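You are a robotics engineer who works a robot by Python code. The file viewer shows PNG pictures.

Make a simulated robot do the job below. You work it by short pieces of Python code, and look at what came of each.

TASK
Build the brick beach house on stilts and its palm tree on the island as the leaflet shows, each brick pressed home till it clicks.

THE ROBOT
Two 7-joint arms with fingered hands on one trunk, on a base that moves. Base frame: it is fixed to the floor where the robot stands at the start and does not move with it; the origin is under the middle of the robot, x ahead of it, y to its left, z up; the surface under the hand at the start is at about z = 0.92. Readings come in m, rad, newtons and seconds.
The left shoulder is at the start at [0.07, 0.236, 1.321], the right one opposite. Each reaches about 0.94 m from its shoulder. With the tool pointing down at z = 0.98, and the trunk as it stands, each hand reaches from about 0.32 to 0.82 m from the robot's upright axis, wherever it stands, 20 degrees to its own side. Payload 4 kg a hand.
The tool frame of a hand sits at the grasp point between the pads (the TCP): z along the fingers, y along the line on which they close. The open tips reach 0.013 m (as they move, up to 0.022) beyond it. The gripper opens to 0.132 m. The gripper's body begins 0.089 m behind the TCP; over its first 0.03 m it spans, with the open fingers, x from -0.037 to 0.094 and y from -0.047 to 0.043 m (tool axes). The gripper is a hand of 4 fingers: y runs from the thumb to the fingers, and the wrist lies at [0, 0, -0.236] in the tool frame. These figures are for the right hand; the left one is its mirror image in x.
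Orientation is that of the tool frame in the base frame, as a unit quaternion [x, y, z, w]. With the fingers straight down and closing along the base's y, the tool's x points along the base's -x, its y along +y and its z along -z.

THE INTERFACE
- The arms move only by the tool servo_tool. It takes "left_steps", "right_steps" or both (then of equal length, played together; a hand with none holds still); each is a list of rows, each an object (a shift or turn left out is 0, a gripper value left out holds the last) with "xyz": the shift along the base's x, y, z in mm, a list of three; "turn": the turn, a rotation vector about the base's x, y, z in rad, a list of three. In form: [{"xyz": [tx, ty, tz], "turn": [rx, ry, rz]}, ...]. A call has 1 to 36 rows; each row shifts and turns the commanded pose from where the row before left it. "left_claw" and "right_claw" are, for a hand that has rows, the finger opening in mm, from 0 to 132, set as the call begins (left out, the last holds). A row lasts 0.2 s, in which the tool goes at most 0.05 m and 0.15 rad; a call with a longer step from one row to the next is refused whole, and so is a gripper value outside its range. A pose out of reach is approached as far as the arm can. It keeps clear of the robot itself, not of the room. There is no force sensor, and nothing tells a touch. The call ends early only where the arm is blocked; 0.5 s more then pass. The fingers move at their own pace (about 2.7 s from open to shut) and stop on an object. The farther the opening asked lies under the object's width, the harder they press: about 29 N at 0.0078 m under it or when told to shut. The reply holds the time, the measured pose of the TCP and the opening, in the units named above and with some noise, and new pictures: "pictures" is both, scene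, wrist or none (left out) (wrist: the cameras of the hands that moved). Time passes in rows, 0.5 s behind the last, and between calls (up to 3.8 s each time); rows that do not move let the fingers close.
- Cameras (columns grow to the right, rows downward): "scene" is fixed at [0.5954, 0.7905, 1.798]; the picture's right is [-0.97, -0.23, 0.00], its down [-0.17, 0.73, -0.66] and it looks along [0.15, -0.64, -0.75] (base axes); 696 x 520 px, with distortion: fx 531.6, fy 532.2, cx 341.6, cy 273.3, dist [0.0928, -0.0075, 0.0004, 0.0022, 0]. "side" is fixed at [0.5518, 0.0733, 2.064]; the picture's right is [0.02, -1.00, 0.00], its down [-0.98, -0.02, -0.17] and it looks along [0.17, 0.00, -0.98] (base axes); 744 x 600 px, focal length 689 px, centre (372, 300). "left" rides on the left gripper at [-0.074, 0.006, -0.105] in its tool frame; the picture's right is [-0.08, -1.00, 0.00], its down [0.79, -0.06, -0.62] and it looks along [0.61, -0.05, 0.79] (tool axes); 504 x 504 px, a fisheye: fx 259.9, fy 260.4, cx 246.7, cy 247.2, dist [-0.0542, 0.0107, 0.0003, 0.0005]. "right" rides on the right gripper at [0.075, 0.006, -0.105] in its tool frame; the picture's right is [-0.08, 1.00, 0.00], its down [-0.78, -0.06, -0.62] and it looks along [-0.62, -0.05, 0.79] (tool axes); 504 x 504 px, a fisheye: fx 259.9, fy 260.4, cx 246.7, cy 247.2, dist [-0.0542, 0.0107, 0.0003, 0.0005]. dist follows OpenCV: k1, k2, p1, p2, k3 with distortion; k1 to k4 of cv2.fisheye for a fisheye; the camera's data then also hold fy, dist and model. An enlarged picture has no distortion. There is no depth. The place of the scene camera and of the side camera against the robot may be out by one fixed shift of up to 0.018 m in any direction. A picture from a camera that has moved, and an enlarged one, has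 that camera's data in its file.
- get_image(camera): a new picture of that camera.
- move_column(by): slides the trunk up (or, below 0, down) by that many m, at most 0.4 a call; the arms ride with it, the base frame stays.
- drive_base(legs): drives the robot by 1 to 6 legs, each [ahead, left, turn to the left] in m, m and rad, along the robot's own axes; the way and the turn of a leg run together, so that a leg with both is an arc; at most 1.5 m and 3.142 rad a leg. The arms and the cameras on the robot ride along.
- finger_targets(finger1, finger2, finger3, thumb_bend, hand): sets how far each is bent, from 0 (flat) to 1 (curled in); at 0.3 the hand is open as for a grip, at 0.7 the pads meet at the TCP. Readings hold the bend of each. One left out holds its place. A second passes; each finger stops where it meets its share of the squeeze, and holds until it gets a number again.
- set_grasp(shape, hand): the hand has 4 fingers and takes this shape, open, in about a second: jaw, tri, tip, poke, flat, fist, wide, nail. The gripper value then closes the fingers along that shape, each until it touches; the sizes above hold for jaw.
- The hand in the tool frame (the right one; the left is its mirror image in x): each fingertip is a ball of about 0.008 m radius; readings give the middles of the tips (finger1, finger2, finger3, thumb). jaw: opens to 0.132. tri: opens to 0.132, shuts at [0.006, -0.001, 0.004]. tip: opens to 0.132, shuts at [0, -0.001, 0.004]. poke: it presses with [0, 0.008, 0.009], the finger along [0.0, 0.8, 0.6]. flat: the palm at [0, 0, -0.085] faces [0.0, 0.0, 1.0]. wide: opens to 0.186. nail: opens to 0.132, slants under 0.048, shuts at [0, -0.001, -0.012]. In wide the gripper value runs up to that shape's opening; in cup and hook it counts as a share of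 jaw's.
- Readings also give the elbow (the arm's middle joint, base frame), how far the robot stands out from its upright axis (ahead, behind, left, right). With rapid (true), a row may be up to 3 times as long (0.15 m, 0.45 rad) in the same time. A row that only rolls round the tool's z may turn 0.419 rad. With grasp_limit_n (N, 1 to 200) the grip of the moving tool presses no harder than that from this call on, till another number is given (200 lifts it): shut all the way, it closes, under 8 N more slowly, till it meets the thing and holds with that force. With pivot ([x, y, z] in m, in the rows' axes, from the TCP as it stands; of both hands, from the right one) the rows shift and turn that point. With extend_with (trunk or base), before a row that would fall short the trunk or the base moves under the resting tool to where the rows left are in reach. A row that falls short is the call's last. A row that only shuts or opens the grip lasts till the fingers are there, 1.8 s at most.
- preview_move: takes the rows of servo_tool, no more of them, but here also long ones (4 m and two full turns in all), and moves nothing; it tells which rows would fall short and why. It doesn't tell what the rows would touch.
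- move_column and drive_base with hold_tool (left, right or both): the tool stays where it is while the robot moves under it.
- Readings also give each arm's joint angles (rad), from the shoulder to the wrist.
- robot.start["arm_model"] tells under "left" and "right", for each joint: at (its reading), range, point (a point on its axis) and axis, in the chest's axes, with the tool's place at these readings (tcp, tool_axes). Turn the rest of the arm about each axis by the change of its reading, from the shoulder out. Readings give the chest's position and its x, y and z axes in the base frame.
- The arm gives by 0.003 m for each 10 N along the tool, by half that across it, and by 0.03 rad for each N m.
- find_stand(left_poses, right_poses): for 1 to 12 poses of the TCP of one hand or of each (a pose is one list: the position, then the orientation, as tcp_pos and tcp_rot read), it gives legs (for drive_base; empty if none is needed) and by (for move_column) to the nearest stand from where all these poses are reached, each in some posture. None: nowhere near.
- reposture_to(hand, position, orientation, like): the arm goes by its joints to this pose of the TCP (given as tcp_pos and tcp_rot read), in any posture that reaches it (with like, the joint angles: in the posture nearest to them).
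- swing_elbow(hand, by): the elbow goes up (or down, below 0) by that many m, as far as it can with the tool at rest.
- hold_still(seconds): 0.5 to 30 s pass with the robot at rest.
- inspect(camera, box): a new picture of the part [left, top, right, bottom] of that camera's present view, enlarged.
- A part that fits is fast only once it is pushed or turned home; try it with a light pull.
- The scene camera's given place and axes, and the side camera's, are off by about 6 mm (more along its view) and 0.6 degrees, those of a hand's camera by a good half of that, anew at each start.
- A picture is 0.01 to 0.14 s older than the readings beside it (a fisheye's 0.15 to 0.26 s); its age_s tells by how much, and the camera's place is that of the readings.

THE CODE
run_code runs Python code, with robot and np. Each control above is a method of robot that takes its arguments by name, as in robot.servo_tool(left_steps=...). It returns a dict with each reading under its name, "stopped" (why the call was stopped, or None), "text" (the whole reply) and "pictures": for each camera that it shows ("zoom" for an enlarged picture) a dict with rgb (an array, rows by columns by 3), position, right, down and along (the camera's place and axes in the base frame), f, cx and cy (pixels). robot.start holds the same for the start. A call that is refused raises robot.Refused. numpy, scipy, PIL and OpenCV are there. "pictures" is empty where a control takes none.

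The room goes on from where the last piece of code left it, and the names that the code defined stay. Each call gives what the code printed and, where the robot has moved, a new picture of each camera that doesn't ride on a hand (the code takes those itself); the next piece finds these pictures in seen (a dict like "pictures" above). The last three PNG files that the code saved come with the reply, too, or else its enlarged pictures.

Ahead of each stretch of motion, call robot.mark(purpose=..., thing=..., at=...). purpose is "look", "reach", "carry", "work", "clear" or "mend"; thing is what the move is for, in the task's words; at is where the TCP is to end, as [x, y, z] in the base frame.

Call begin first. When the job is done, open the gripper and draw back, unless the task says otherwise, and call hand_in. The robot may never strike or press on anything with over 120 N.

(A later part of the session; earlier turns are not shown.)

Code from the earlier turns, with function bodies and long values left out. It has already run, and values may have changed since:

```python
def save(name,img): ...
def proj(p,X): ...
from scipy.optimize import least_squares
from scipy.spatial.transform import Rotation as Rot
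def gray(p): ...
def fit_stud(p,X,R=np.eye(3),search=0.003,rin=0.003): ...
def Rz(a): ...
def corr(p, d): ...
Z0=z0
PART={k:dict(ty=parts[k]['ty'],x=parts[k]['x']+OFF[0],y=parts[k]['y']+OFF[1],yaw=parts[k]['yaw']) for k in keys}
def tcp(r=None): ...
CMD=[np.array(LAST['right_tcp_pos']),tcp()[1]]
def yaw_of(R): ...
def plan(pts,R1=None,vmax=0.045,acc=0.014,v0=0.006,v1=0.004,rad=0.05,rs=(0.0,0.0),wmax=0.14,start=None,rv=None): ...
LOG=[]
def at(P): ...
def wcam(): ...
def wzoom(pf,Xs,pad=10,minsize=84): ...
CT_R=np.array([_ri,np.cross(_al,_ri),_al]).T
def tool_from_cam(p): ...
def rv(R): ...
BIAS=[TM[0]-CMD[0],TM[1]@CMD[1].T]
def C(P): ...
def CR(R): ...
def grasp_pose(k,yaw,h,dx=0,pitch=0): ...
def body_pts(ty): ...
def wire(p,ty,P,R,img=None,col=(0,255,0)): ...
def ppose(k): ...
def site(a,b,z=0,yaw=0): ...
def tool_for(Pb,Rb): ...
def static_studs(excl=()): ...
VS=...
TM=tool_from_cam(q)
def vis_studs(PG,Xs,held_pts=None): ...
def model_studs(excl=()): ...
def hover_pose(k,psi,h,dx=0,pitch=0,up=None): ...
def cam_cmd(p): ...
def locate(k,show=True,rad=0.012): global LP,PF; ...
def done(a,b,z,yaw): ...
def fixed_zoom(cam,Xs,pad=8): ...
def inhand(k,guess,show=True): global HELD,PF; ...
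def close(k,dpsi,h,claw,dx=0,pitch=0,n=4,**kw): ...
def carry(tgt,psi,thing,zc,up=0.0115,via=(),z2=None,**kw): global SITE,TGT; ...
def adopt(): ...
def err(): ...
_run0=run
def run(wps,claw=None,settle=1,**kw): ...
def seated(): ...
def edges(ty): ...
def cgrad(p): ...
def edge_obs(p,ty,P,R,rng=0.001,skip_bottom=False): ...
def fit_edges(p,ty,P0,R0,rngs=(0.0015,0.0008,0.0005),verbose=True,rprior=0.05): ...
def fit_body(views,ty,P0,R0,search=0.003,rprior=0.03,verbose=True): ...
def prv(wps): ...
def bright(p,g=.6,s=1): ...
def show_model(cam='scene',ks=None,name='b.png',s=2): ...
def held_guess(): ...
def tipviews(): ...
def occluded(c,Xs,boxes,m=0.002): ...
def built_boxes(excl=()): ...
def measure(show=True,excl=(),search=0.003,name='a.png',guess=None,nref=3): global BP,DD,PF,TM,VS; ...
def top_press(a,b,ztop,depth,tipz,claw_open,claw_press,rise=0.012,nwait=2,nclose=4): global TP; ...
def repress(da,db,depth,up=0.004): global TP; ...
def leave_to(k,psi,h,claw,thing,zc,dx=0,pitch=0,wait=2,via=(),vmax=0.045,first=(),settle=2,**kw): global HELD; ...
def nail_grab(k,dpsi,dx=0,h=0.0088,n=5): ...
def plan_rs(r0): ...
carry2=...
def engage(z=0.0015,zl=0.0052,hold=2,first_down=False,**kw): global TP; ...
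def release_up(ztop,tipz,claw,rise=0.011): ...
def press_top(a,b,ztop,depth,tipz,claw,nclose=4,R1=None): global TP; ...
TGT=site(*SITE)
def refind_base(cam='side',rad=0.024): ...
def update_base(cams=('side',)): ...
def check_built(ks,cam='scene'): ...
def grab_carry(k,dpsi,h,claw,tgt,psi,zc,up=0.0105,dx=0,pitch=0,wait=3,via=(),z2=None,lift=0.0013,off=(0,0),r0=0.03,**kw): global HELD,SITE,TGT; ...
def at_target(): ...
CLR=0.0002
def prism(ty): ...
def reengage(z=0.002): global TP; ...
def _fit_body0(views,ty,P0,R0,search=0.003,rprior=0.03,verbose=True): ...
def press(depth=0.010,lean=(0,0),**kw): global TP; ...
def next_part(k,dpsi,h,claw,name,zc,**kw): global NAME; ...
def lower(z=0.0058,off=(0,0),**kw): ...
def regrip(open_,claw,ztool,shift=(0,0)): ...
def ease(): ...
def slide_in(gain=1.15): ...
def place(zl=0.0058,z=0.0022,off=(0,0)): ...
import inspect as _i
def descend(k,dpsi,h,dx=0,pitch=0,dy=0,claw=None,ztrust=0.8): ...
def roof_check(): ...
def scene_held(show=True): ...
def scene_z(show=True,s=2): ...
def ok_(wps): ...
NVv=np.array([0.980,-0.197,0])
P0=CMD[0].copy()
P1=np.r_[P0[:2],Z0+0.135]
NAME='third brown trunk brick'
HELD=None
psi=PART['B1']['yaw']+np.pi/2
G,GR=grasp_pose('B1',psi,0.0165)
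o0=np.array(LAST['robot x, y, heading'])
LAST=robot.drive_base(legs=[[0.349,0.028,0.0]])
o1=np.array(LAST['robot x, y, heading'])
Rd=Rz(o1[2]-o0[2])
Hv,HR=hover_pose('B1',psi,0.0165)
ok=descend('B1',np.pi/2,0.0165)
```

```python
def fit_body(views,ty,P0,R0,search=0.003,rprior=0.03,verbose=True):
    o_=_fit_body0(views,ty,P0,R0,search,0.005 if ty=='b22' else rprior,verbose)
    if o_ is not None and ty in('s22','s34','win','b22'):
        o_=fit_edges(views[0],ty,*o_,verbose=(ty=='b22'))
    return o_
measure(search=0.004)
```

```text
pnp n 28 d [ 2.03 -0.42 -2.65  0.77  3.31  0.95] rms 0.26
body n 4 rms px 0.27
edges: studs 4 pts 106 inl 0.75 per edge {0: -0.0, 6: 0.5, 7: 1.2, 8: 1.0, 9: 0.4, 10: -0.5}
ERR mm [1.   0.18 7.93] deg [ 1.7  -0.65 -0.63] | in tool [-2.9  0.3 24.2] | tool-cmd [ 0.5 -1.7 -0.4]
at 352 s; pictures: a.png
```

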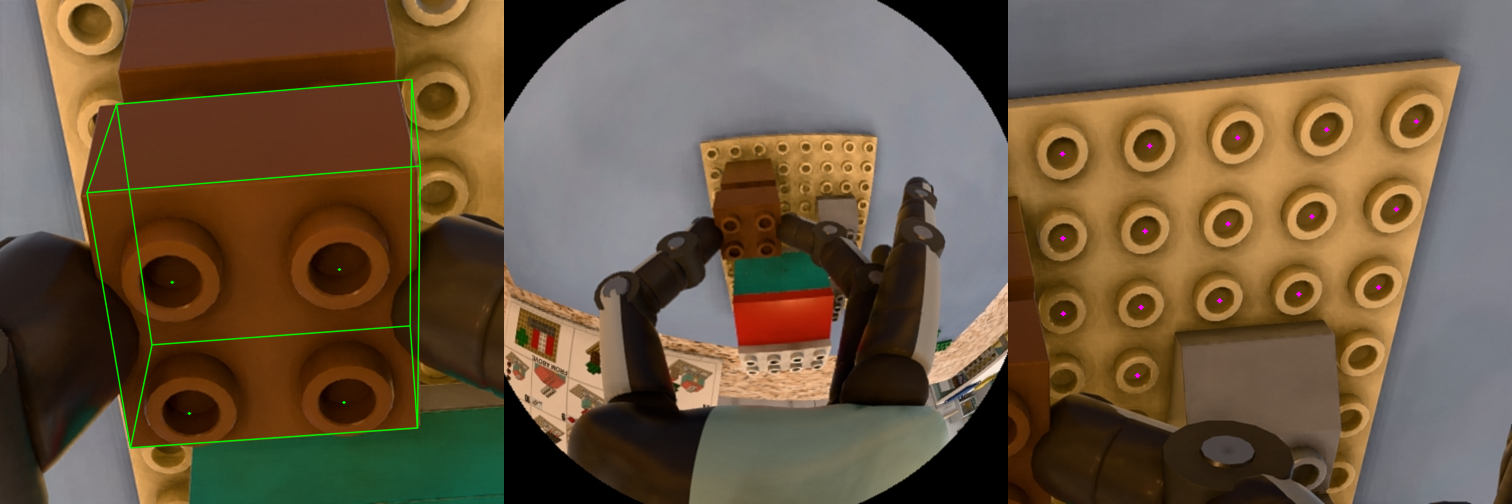

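```python
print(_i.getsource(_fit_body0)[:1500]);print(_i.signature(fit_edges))
q=corr(VS[0],DD);Pg,Rg=TM[0]+TM[1]@HELD['P'],TM[1]@HELD['R']
print(HELD['P'],rv(Rg@TGT[1].T))
o=fit_edges(q,'b22',Pg,Rg,rngs=(0.002,0.0012,0.0006,0.0004))
BP=o;print(err(),TM[1].T@(BP[0]-TM[0]))
B_=bright(q,.55,2);save('b.png',np.hstack([wire(B_,'b22',*o),B_['rgb']])[:,:2000])
```

```text
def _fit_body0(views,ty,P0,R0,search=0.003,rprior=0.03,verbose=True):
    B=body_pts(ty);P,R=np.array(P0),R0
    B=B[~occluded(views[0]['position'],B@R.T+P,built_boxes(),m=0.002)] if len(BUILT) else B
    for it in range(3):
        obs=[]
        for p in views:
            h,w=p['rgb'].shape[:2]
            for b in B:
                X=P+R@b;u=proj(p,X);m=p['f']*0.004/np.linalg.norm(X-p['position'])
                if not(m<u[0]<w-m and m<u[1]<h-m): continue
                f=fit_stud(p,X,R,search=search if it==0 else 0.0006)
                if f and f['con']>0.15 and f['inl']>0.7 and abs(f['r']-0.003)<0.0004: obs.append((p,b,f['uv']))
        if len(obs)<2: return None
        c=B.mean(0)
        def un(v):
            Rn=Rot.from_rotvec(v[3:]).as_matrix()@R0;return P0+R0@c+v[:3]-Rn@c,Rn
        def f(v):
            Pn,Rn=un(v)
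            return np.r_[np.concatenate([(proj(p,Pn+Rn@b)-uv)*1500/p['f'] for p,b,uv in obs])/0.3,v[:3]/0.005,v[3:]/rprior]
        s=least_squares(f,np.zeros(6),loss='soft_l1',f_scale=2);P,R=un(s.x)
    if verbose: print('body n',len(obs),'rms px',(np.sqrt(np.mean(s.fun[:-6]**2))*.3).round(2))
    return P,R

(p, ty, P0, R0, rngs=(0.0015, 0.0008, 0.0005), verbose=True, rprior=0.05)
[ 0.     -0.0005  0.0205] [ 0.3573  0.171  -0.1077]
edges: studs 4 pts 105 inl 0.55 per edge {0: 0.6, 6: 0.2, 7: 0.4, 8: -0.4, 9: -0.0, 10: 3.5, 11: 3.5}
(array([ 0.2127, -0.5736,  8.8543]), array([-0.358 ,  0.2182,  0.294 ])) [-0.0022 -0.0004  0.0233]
at 352 s; pictures: b.png
```

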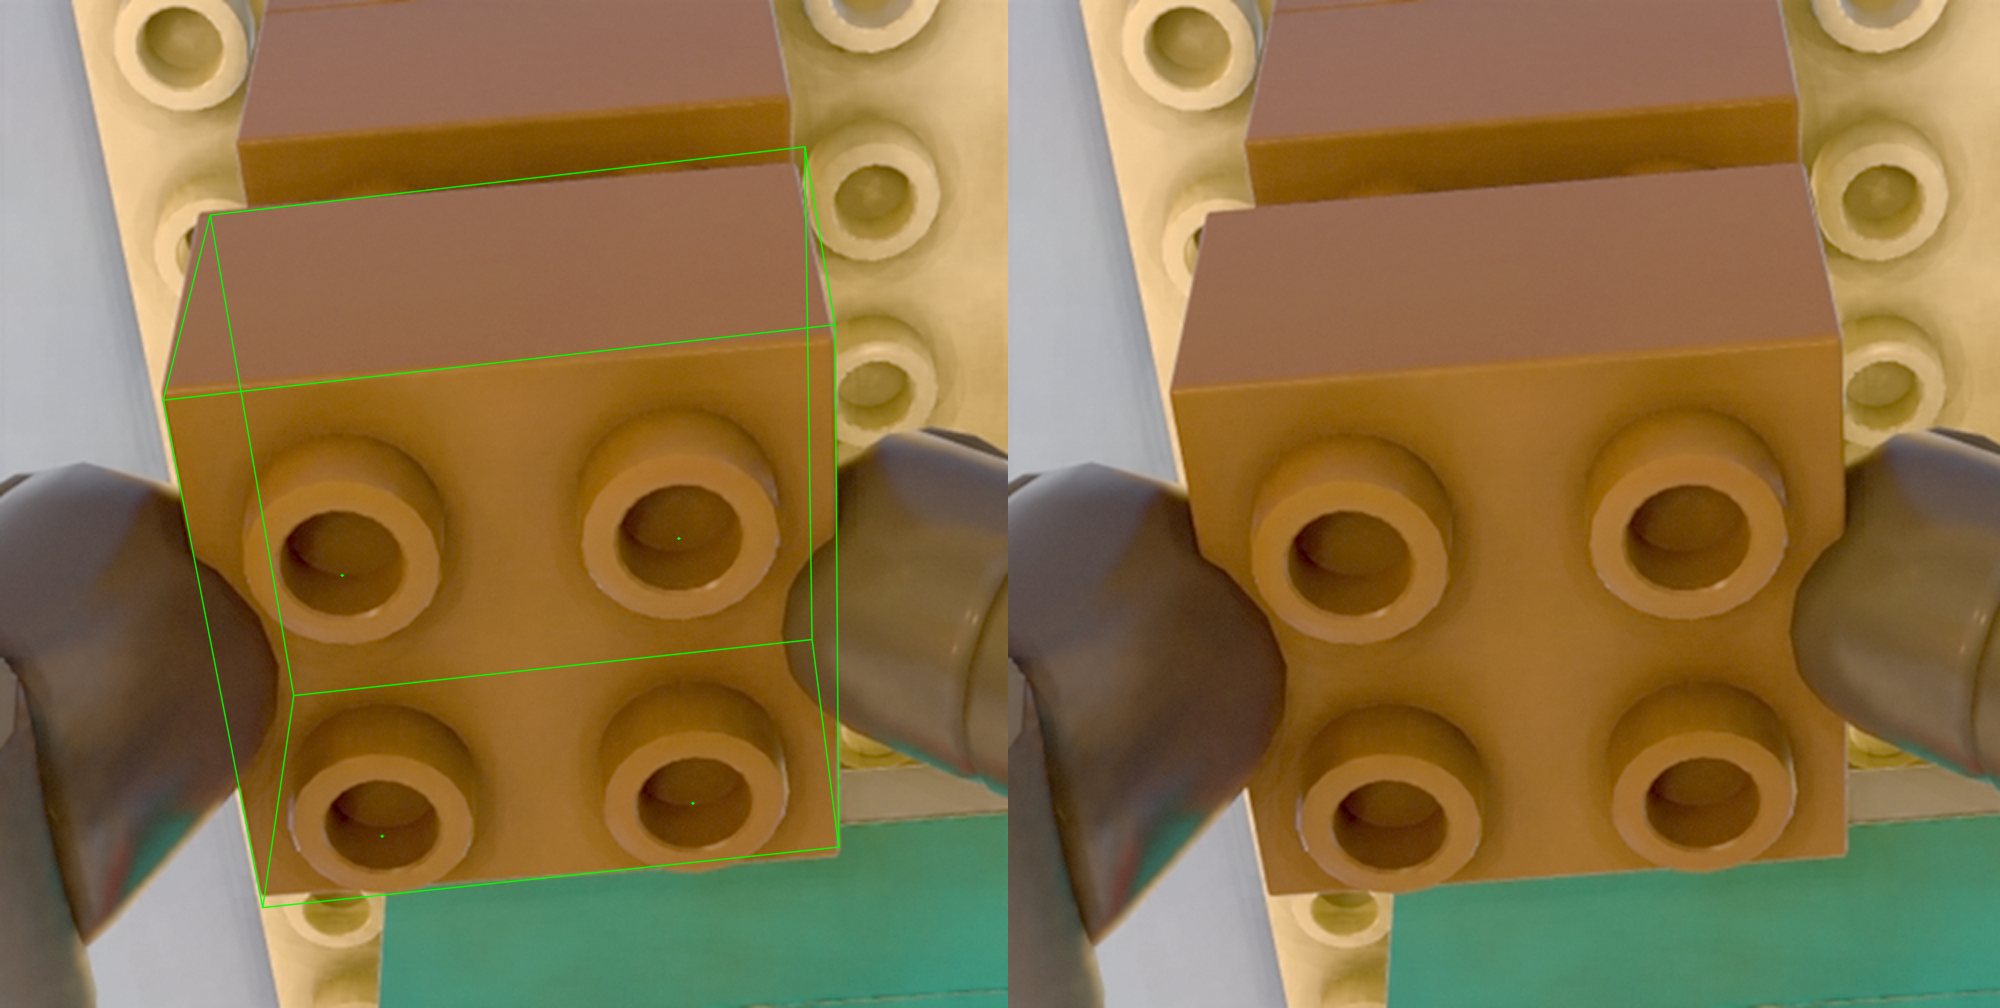

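```python
hw=0.016-CLR
pts=[((-hw,-hw,.0192),(165,391)),((-hw,hw,.0192),(833,340)),((hw,-hw,.0192),(261,894)),((hw,hw,.0192),(838,856)),((-hw,-hw,0),(200,214)),((-hw,hw,0),(795,164)),
((-.008,-.008,.0237),(341,562)),((-.008,.008,.0237),(679,536)),((.008,-.008,.0237),(382,825)),((.008,.008,.0237),(693,801))]
Rs=Rz(PART['base']['yaw']);Lp=np.array([p[0] for p in pts]);Up=np.array([p[1] for p in pts])/2
s=least_squares(lambda v:(proj(q,(Lp@Rot.from_rotvec(v[3:]).as_matrix().T+v[:3])@Rs.T+TGT[0])-Up).ravel(),np.r_[0,0,0.009,0,0,0])
print(s.x[:3]*1000,np.degrees(s.x[3:]),np.sqrt(np.mean(s.fun**2)))
Pm=TGT[0]+Rs@s.x[:3];Rm=Rs@Rot.from_rotvec(s.x[3:]).as_matrix()@Rs.T@TGT[1]
o=fit_edges(q,'b22',Pm,Rm,rngs=(0.0006,0.0004));BP=o;print(err(),TM[1].T@(BP[0]-TM[0]))
save('b.png',wire(B_,'b22',*o));print(LAST['right_fingertips'],LAST['right_bend'])
```

```text
[-0.3687 -1.0494 10.6687] [-0.3367 -0.5361 -0.3898] 1.0653157874767354
edges: studs 4 pts 134 inl 0.82 per edge {0: -0.1, 6: 0.5, 7: 0.5, 8: 0.4, 9: 0.3, 10: 0.9, 11: -0.3}
(array([-1.0935, -0.9957, 11.4946]), array([-0.3135, -0.5561, -0.3506])) [-0.0009 -0.0008  0.0207]
[[0.0231, 0.0884, -0.0014], [-0.0002, 0.0201, 0.0038], [-0.0226, 0.0787, 0.0041], [-0.0004, -0.0222, 0.002]] [0.15, 0.63, 0.26, 0.62]
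at 352 s; pictures: b.png
```

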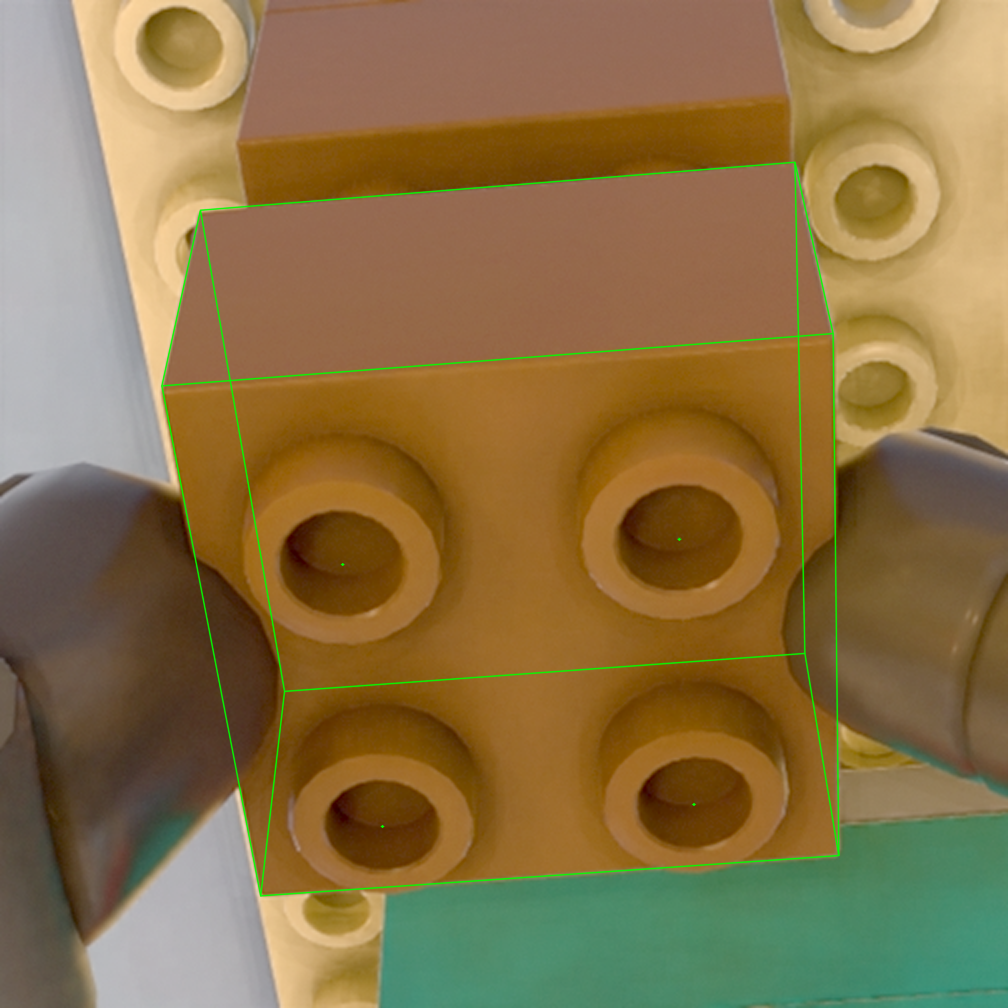

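```python
def fit_body(views,ty,P0,R0,search=0.003,rprior=0.03,verbose=True):
    if ty=='b22': return fit_edges(views[0],ty,np.array(P0),R0,rngs=(0.0008,0.0005,0.0004),verbose=True,rprior=0.02)
    o_=_fit_body0(views,ty,P0,R0,search,rprior,verbose)
    if o_ is not None and ty in('s22','s34','win'): o_=fit_edges(views[0],ty,*o_,verbose=False)
    return o_
LSET=np.array([0.0005,-0.0017,-0.0003])
lower(0.0058)
```

```text
t=352.4 rows 4   meas-cmd mm [ 0.  -2.7 -0.7] deg [ 0.03 -0.04 -0.07] w 0.028 tips [-0.0002, 0.0201, 0.0038] [-0.0004, -0.0222, 0.002]
pnp n 30 d [ 2.09  0.43 -1.87  0.09  1.38  0.54] rms 0.28
edges: studs 4 pts 131 inl 0.86 per edge {0: -0.1, 6: 0.4, 7: -0.8, 8: 0.7, 9: 0.4, 10: 0.6, 11: -0.6}
ERR mm [ 0.76 -0.13  6.05] deg [-0.52 -0.1   0.19] | in tool [-0.9 -0.9 20.7] | tool-cmd [ 1.2 -1.5 -0. ]
at 352 s; pictures: scene, side, a.png
```

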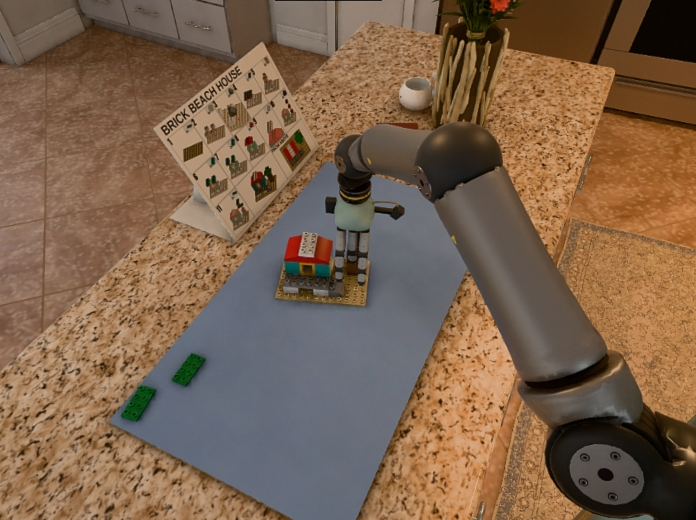

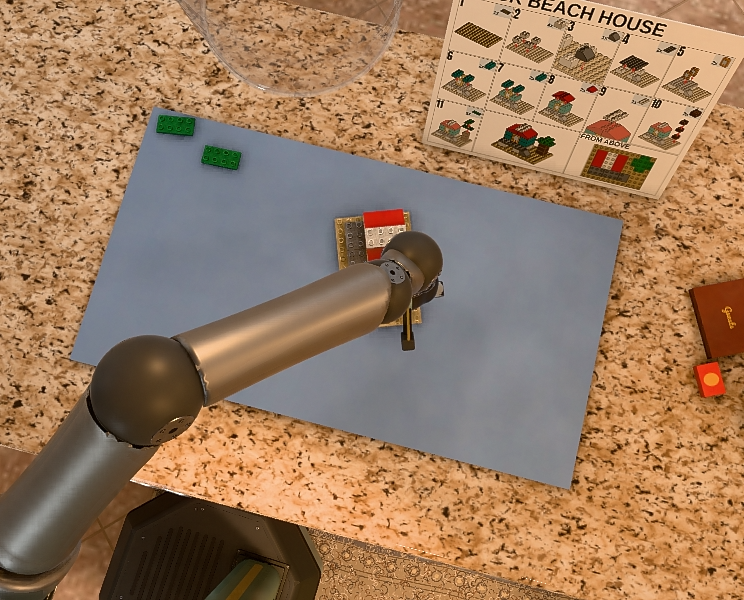

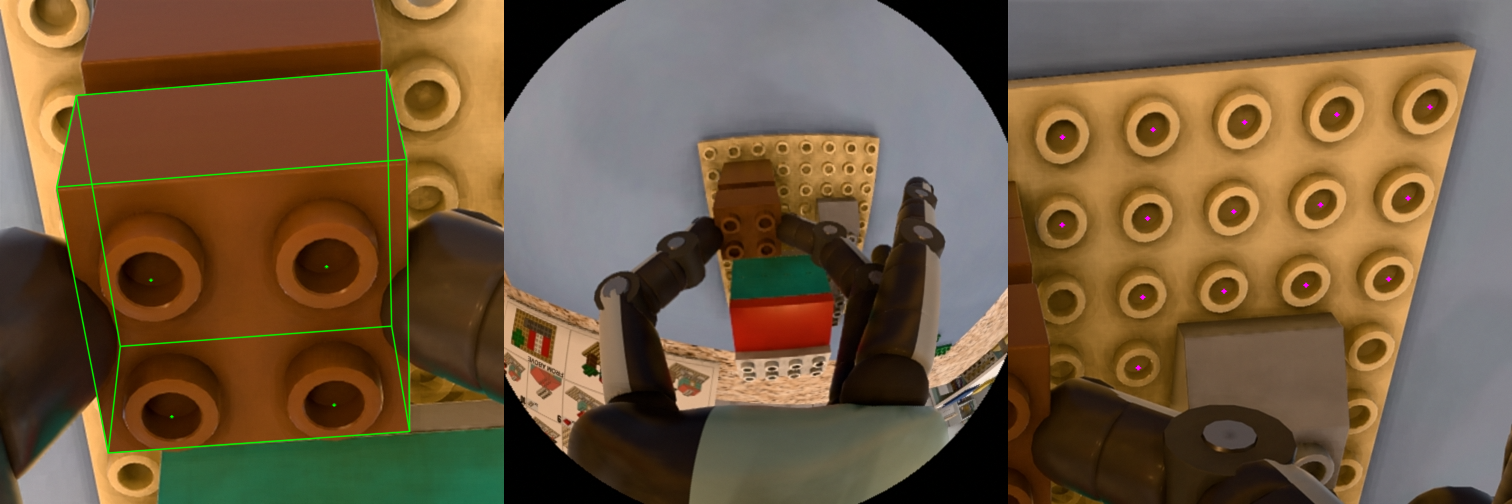

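```python
engage(z=0.0022,hold=2);e,a=err()
ok=e[2]<3.95 and np.hypot(e[0],e[1])<0.6;print(ok)
if ok: press(0.011,guess=TGT);at_target()
```

```text
t=354.3 rows 5   meas-cmd mm [ 2.2 -1.   1.2] deg [0.31 0.08 0.01] w 0.028 tips [-0.0002, 0.0201, 0.0038] [-0.0004, -0.0222, 0.002]
pnp n 33 d [ 1.13 -0.02 -2.15 -8.31 -1.44  2.27] rms 0.27
edges: studs 4 pts 136 inl 0.84 per edge {0: 0.0, 6: -0.2, 7: -0.6, 8: 0.8, 9: 0.2, 10: 0.5, 11: -0.4}
ERR mm [ 0.35 -0.23  3.17] deg [-0.3  -0.66  0.09] | in tool [-1.1 -1.  20.7] | tool-cmd [ 1.3 -1.6  0.9]
True
t=355.4 rows 5   meas-cmd mm [ 2.2 -1.9  9.9] deg [ 0.06 -0.14 -0.13] w 0.0287 tips [0.0, 0.0206, 0.0041] [-0.0007, -0.0212, 0.0023]
pnp n 30 d [ 2.31 -0.96 -2.24 -1.15  2.13  3.19] rms 0.38
edges: studs 4 pts 136 inl 0.85 per edge {0: -0.5, 6: 0.3, 7: -0.4, 8: 0.4, 9: 0.5, 10: 1.4, 11: -0.6}
ERR mm [ 0.01 -0.08 -0.05] deg [ 0.51 -0.3   0.18] | in tool [-1.  -0.3 18.9] | tool-cmd [ 1.4 -2.5  9.6]
studs vs seated (mm, in plane): [[-0.03, -0.31], [-0.02, -0.27], [-0.06, -0.24], [-0.06, -0.23]]
at 355 s; pictures: scene, side, a.png
```

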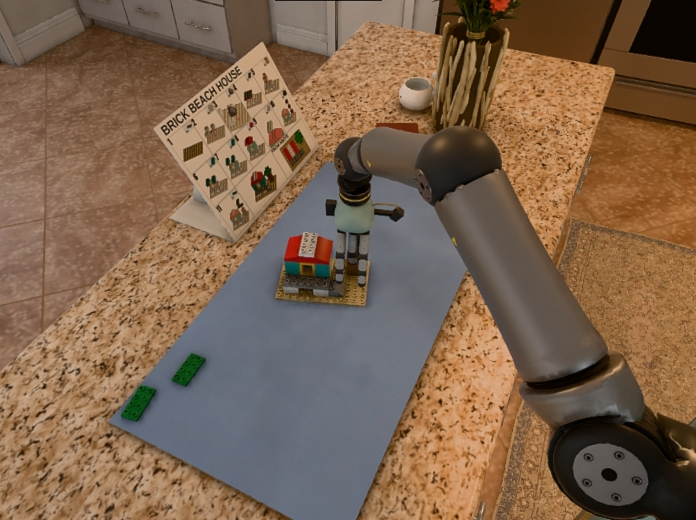

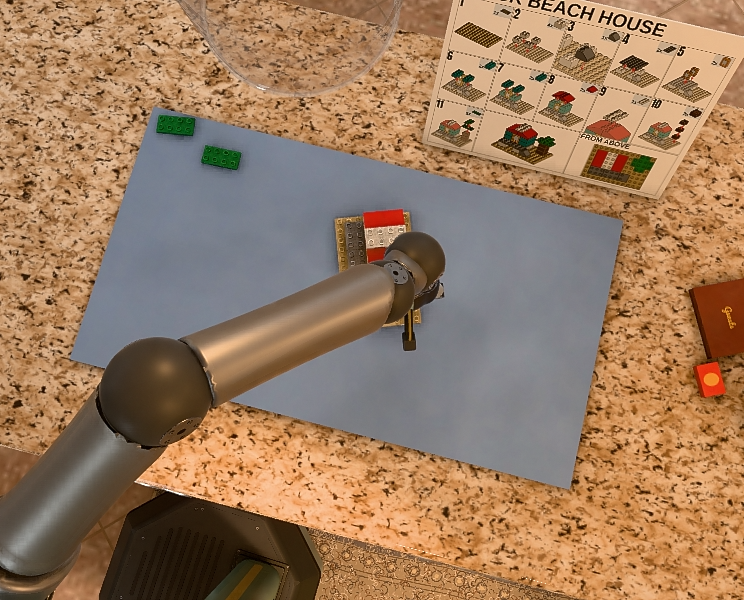

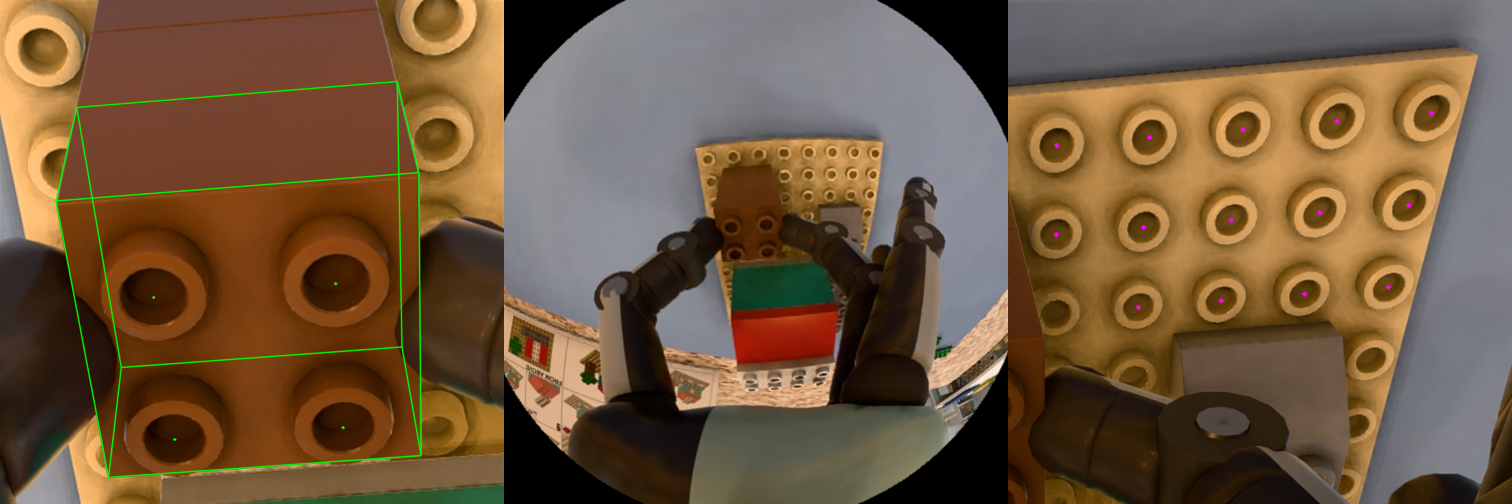

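```python
ease();done(*SITE)
P0=CMD[0].copy();P1=np.r_[P0[:2],Z0+0.132]
robot.mark(purpose='clear',thing=NAME,at=at(P1))
run([(P0,CMD[1])]*2+plan([P1],vmax=0.03,v0=0.006,v1=0.006),claw=46,settle=0)
NAME='lower green palm leaf plate';PINCH=np.array([0,-0.0008,-0.008]);BSET=np.array([0.0015,-0.0017,-0.0003]);BIAS[0]=BSET.copy();BIAS[1]=np.eye(3);HELD=None
psi=PART['G2']['yaw']+np.pi;G,GR=grasp_pose('G2',psi,0.0068)
robot.mark(purpose='reach',thing=NAME,at=at(C(G)))
LAST=robot.set_grasp(shape='nail',hand='right')
Hv=C(G)+[0,0,0.03]
run(plan([np.r_[Hv[:2]*0.5+P1[:2]*0.5,Z0+0.137],np.r_[Hv[:2],Z0+0.075],Hv],CR(GR),rs=(0.01,0.03),rad=0.04,v1=0.003),claw=42,settle=2)
locate('G2');update_base(('side','scene'));qs=check_built(['B1'])
```

```text
t=356.1 rows 2   meas-cmd mm [ 2.3 -2.2  0.7] deg [ 0.4  -0.01  0.1 ] w 0.0286 tips [0.0, 0.0206, 0.0041] [-0.0007, -0.0212, 0.0023]
t=359.0 rows 7   meas-cmd mm [ 0.5 -0.1  0.3] deg [ 0.4  -0.01  0.21] w 0.0474 tips [0.0004, 0.0314, 0.0048] [-0.0003, -0.0331, 0.0036]
t=364.1 rows 17   meas-cmd mm [ 0.6 -0.1  0.9] deg [ 0.28  0.38 -0.14] w 0.0418 tips [-0.0002, 0.0289, -0.0107] [-0.0002, -0.0305, -0.0118]
body n 8 rms px 0.08
G2 score 0.3 seen-map mm [-0.2  0.4 -0.1] yaw 0.02
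base n 74 moved mm [-0.16  0.2 ] deg -0.12 rms 0.18
B1 n 3 dz min/max -0.01 0.04 mean [ 0.02 -0.19  0.01]
at 364 s; pictures: scene, side, a.png
```

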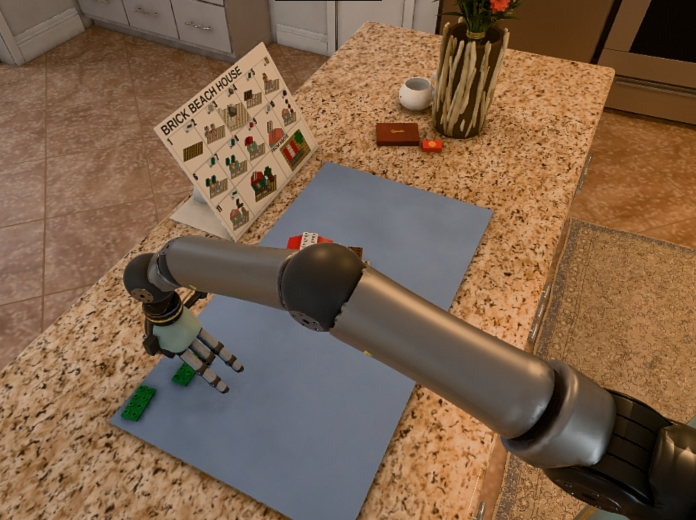

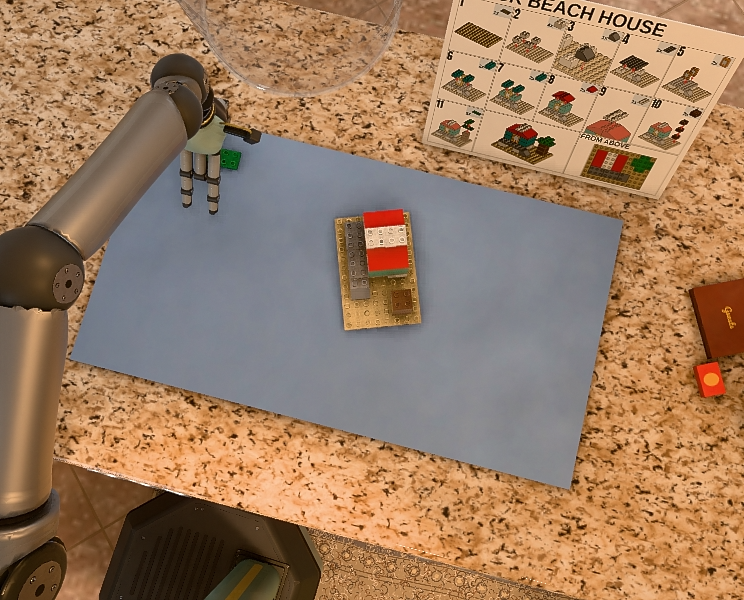

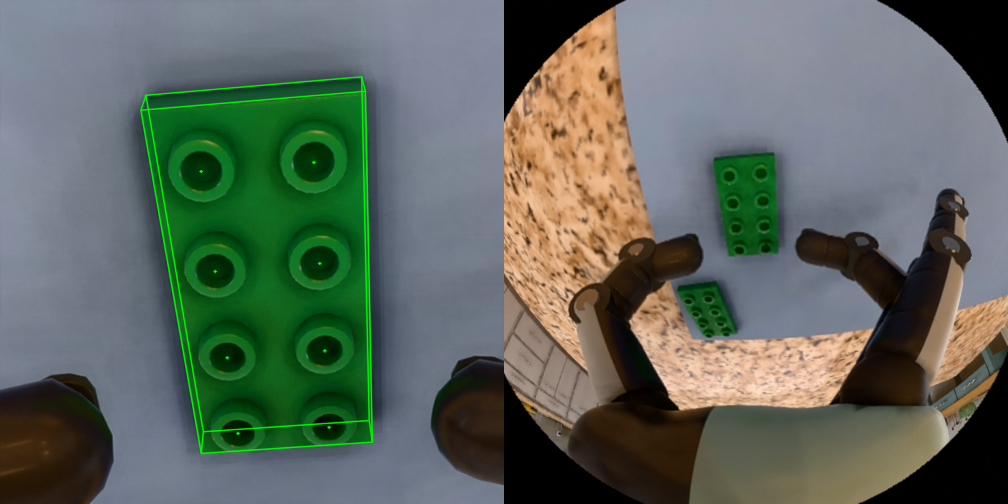

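```python
def nail_pick(k,dpsi,tgt):
    ok=descend(k,dpsi,0.0068);print(ok,BIAS[0],(CMD[0][2]-Z0)*1000)
    if not ok: return False
    G,GR=grasp_pose(k,PART[k]['yaw']+dpsi,0.0068);d=C(G)-CMD[0]
    if np.hypot(d[0],d[1])>0.0015 or abs(d[2])>0.0016: return False
    run([(CMD[0]+[0,0,0.0002],CMD[1])]*5,claw=0,grasp_limit_n=5,settle=0)
    inhand(k,ppose(k));print(LAST['right_fingertips'])
    if not 0.018<LAST['right_grip_width']<0.028: return False
    robot.mark(purpose='carry',thing=NAME,at=at(site(*tgt)[0]))
    P0=CMD[0].copy();run([(P0+[0,0,z],CMD[1]) for z in(0.003,0.009,0.016)],settle=1)
    inhand(k,held_guess());return True
print(nail_pick('G2',np.pi,(-0.064,-0.032,0.0576)))
```

```text
t=365.4 rows 6   meas-cmd mm [ 2.2 -0.2 -0. ] deg [ 0.06  0.12 -0.45] w 0.0418 tips [-0.0002, 0.0289, -0.0107] [-0.0002, -0.0305, -0.0118]
body n 8 rms px 0.11
G2 score 0.3 seen-map mm [-0.9  1.1  0.5] yaw -0.01
left to go [-0.9  1.1  0.4]
True [ 0.0026 -0.0031 -0.0005] -1.1111826210067344
t=367.9 rows 5   meas-cmd mm [ 0.4 -0.7  2.4] deg [ 0.12  0.77 -0.45] w 0.0243 tips [-0.0004, 0.0188, -0.0107] [0.0001, -0.0232, -0.0118]
body n 8 rms px 0.15
in tool [-0.9 -2.   0.3] moved [ 2.2 -0.4 -1.7] [ 0.6  1.2 -0.3]
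[[0.0238, 0.0925, -0.0051], [-0.0004, 0.0188, -0.0107], [-0.0234, 0.0918, -0.0045], [0.0001, -0.0232, -0.0118]]
t=369.0 rows 4   meas-cmd mm [ 2.7 -2.  -0.2] deg [-0.02  0.21 -0.45] w 0.0241 tips [-0.0004, 0.0188, -0.0107] [0.0001, -0.0232, -0.0118]
body n 8 rms px 0.53
in tool [-2.  -1.3  2.4] moved [-0.5  1.2 -2.1] [-0.3  2.4  0.5]
True
at 369 s; pictures: scene, side, a.png, g.png
```

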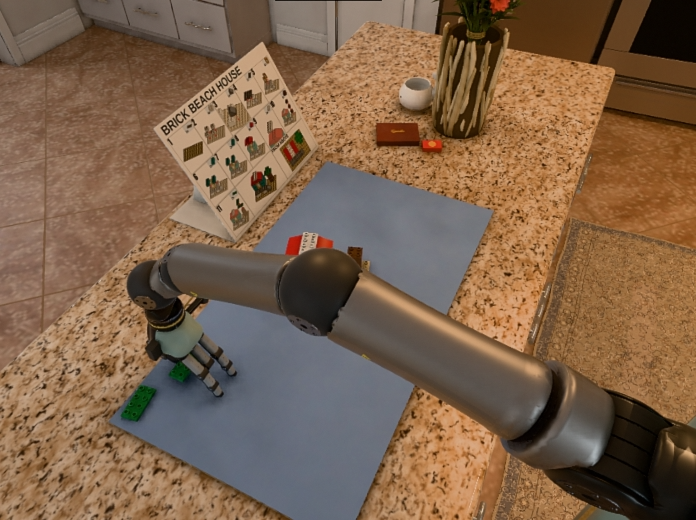

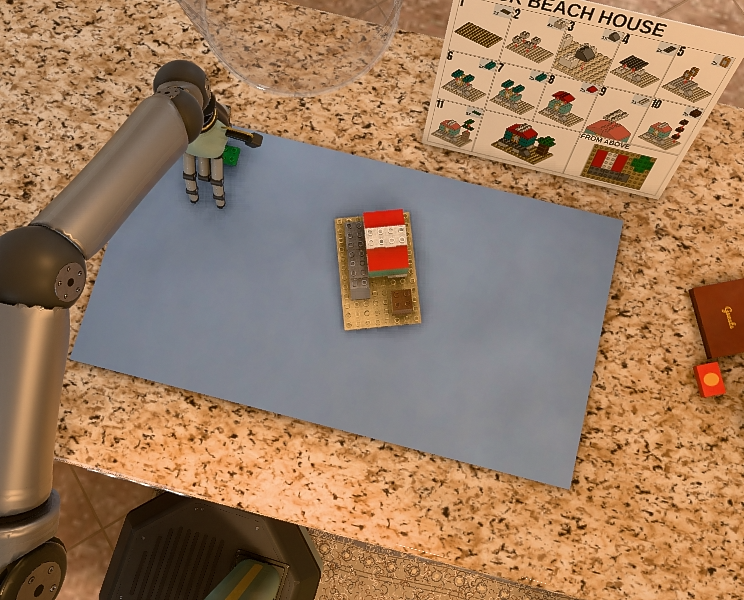

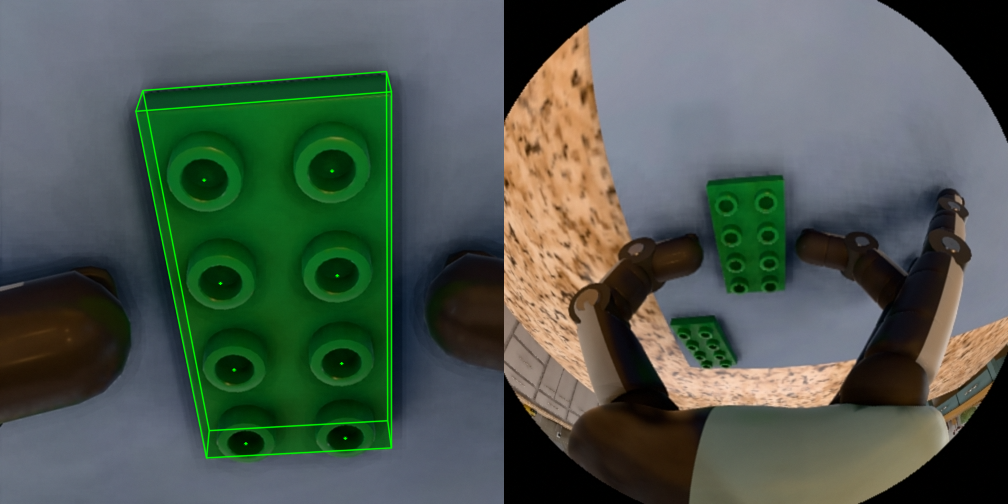

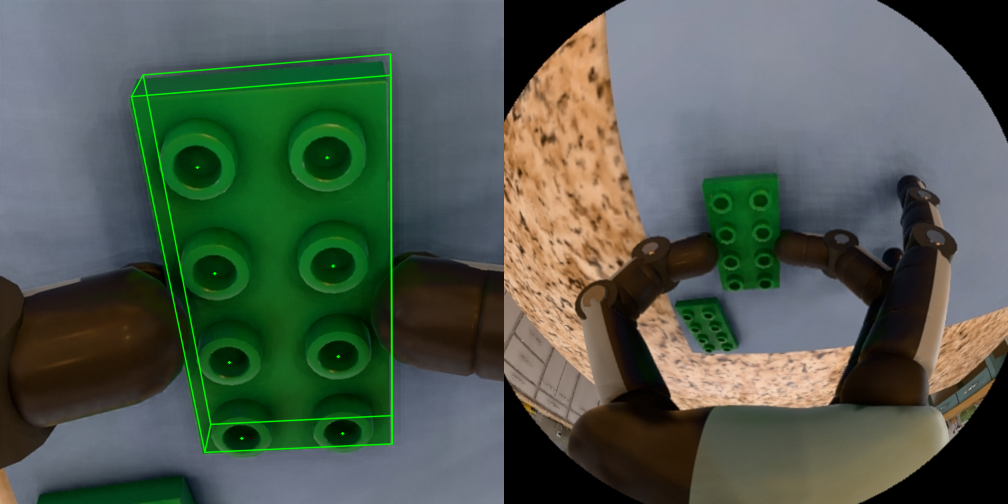

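```python
def stud_fit_robust(p,ty,P,R,search):
    B=body_pts(ty);obs=[]
    for b in B:
        X=P+R@b;u=proj(p,X);m=p['f']*0.004/np.linalg.norm(X-p['position'])
        if not(m<u[0]<504-m and m<u[1]<504-m): continue
        f=fit_stud(p,X,R,search=search)
        if f: obs.append((b,f))
    return obs
PF=wcam();d0=cam_cmd(PF);PG=corr(PF,d0)
HELD['P']=np.array([-0.0009,-0.002,0.0003]);g=held_guess()
p=corr(wzoom(PG,edges('p24').reshape(-1,3)@g[1].T+g[0],pad=10),d0);gray(p)
o=fit_edges(p,'p24',*g,rngs=(0.0015,0.0008,0.0005,0.0004));Tm=tool_from_cam(p)
print(Tm[1].T@(o[0]-Tm[0])*1000,rv(o[1]@Rz(yaw_of(Tm[1])).T))
for b,f in stud_fit_robust(p,'p24',*o,0.001): print((f['uv']-proj(p,o[0]+o[1]@b)).round(2),{k:round(float(f[k]),4) for k in('con','inl','r')})
save('b.png',wire(bright(p,.6,2),'p24',*o))
```

```text
edges: studs 8 pts 113 inl 0.69 per edge {2: 0.5, 5: -2.7, 6: 0.1, 7: 0.6, 8: 0.7, 9: 0.6, 11: -0.4}
[-4.2233 -1.8573  5.2892] [   0.7309    1.8727 -178.6485]
[0.24 0.25] {'con': 1.0426, 'inl': 0.9444, 'r': 0.0029}
[-0.38 -6.76] {'con': 1.0572, 'inl': 1.0, 'r': 0.0029}
[0.81 2.7 ] {'con': 0.9508, 'inl': 0.9444, 'r': 0.0029}
[-0.21 -4.9 ] {'con': 0.8852, 'inl': 0.9444, 'r': 0.0029}
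[0.95 5.52] {'con': 0.8362, 'inl': 0.9167, 'r': 0.0029}
[-0.02 -2.84] {'con': 0.811, 'inl': 0.9444, 'r': 0.0029}
[2.18 8.58] {'con': 0.8613, 'inl': 1.0, 'r': 0.0029}
[ 0.21 -0.12] {'con': 0.8651, 'inl': 0.9722, 'r': 0.0029}
at 369 s; pictures: b.png
```

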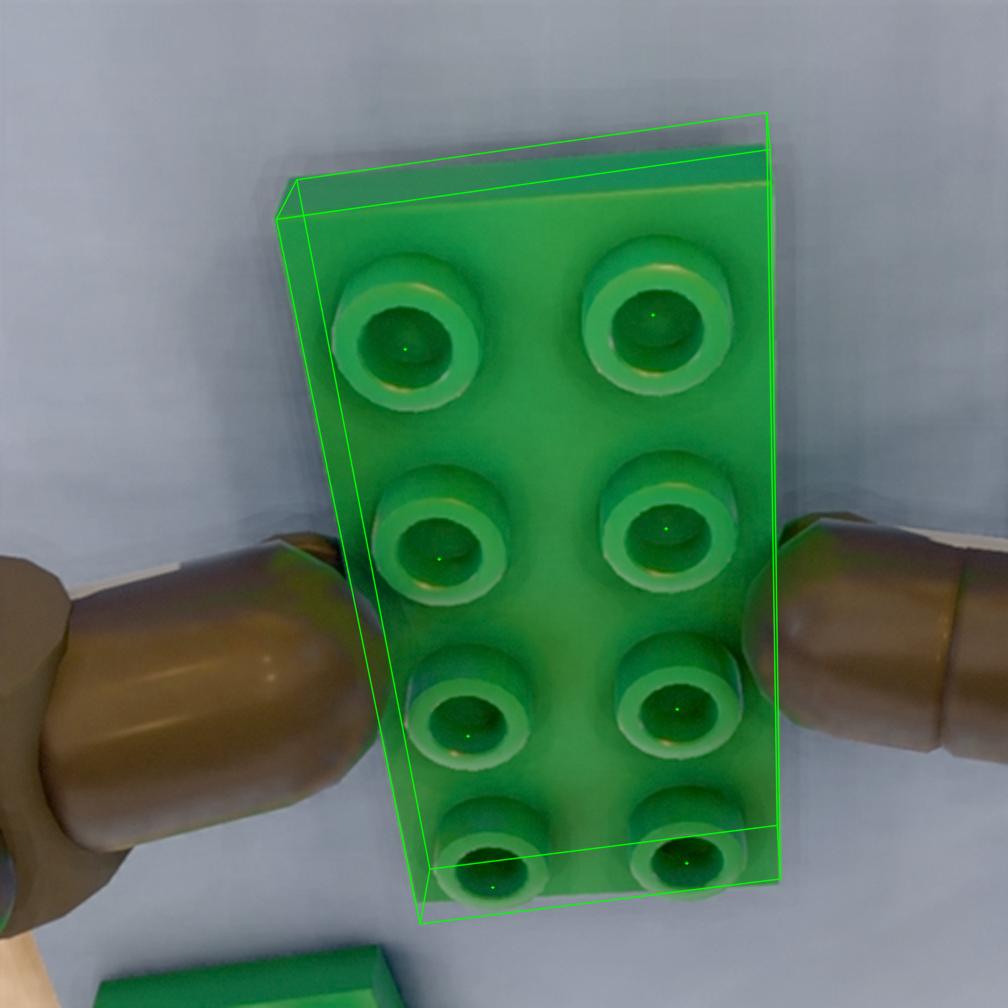

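```python
for nm,M in [('CMD',CMD[1]),('BIAS',BIAS[1]),('HELD',HELD['R']),('CT_R',CT_R),('Tm',Tm[1])]: print(nm,np.abs(M.T@M-np.eye(3)).max())
print([ (round(r['clock']),float('%.1e'%np.abs(c1.T@c1-np.eye(3)).max())) for c0,c1,r in LOG[::6]])
```

```text
CMD 0.037493343534672485
BIAS 0.03777729242457273
HELD 0.0785822854856768
CT_R 4.611870017400801e-17
Tm 6.661338147750939e-16
[(12, 3.3e-16), (21, 9.1e-15), (33, 8.7e-15), (46, 6.9e-15), (54, 3.7e-14), (66, 1.9e-13), (78, 9.7e-13), (89, 9.8e-13), (100, 9.8e-13), (112, 5e-12), (127, 5e-12), (137, 2.4e-11), (149, 1.2e-10), (164, 5.1e-10), (175, 1.2e-09), (187, 8.3e-09), (196, 5.8e-08), (209, 5.8e-08), (219, 4e-07), (232, 2.8e-06), (246, 1.4e-05), (261, 5.9e-05), (272, 0.00014), (288, 0.00041), (306, 0.00068), (320, 0.0036), (334, 0.015), (346, 0.037), (359, 0.037)]
at 369 s; pictures: none, as the robot has not moved
```

```python
def on(M):
    U,_,Vt=np.linalg.svd(M);return U@Vt
CMD[1]=on(CMD[1]);BIAS[1]=on(BIAS[1]);HELD['R']=on(HELD['R'])
def run(wps,claw=None,settle=1,**kw):
    wps=[(np.array(P),on(R)) for P,R in wps]
    return _run0(list(wps)+[wps[-1]]*settle,claw=claw,**kw)
def fit_body(views,ty,P0,R0,search=0.003,rprior=0.03,verbose=True):
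    o_=_fit_body0(views,ty,P0,on(R0),search,rprior,verbose)
    if o_ is not None and ty in('s22','s34','win'): o_=fit_edges(views[0],ty,*o_,verbose=False)
    return o_
inhand('G2',held_guess());inhand('G2',held_guess());print(HELD['R'].round(4),rv(tcp()[1]@CMD[1].T),rv(BIAS[1]))
```

```text
body n 8 rms px 0.15
in tool [-0.9 -2.   0.4] moved [-0.  -0.  -0.1] [-0.  -3.2 -0.7]
body n 8 rms px 0.18
in tool [-0.8 -2.   0.4] moved [ 0. -0. -0.] [-0.2  0.  -0.1]
[[ 1.      0.0037  0.0078]
 [ 0.0037 -1.     -0.0016]
 [ 0.0078  0.0016 -1.    ]] [-0.0152  0.2086 -0.4501] [ 0.0881  0.1461 -0.2861]
at 369 s; pictures: g.png
```

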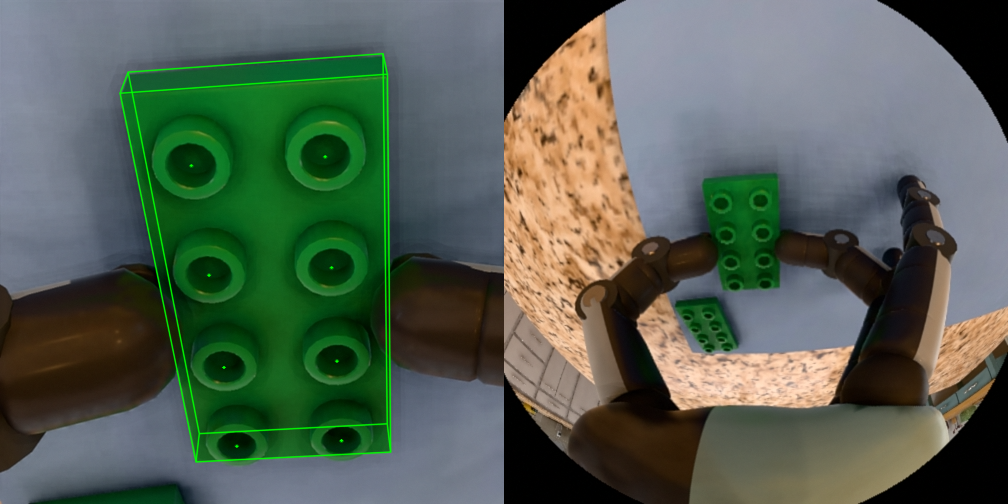

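```python
via=[np.r_[site(-0.066,0.12)[0][:2],Z0+0.105]]
carry2((-0.064,-0.032,0.0576),6.6,0.06,z2=0.104,via=via,rad=0.05,vmax=0.035,acc=0.01,bias=[0.001,-0.0016,-0.0003])
measure(search=0.004)
```

```text
site (-0.064, -0.032, 0.0576, 180) tool yaw 6.8
t=373.3 rows 21   meas-cmd mm [ 0.8 -1.9 -0.9] deg [ 0.22  0.15 -0.15] w 0.0239 tips [-0.0004, 0.0188, -0.0107] [0.0001, -0.0232, -0.0118]
pnp n 31 d [ 2.34 -0.44 -2.94  0.52  3.54  0.02] rms 0.35
body n 8 rms px 0.13
ERR mm [-1.56  0.42 10.69] deg [ 0.32  0.55 -0.09] | in tool [-0.9 -2.1  0.5] | tool-cmd [-0.3 -1.2 -0.3]
at 373 s; pictures: scene, side, a.png
```

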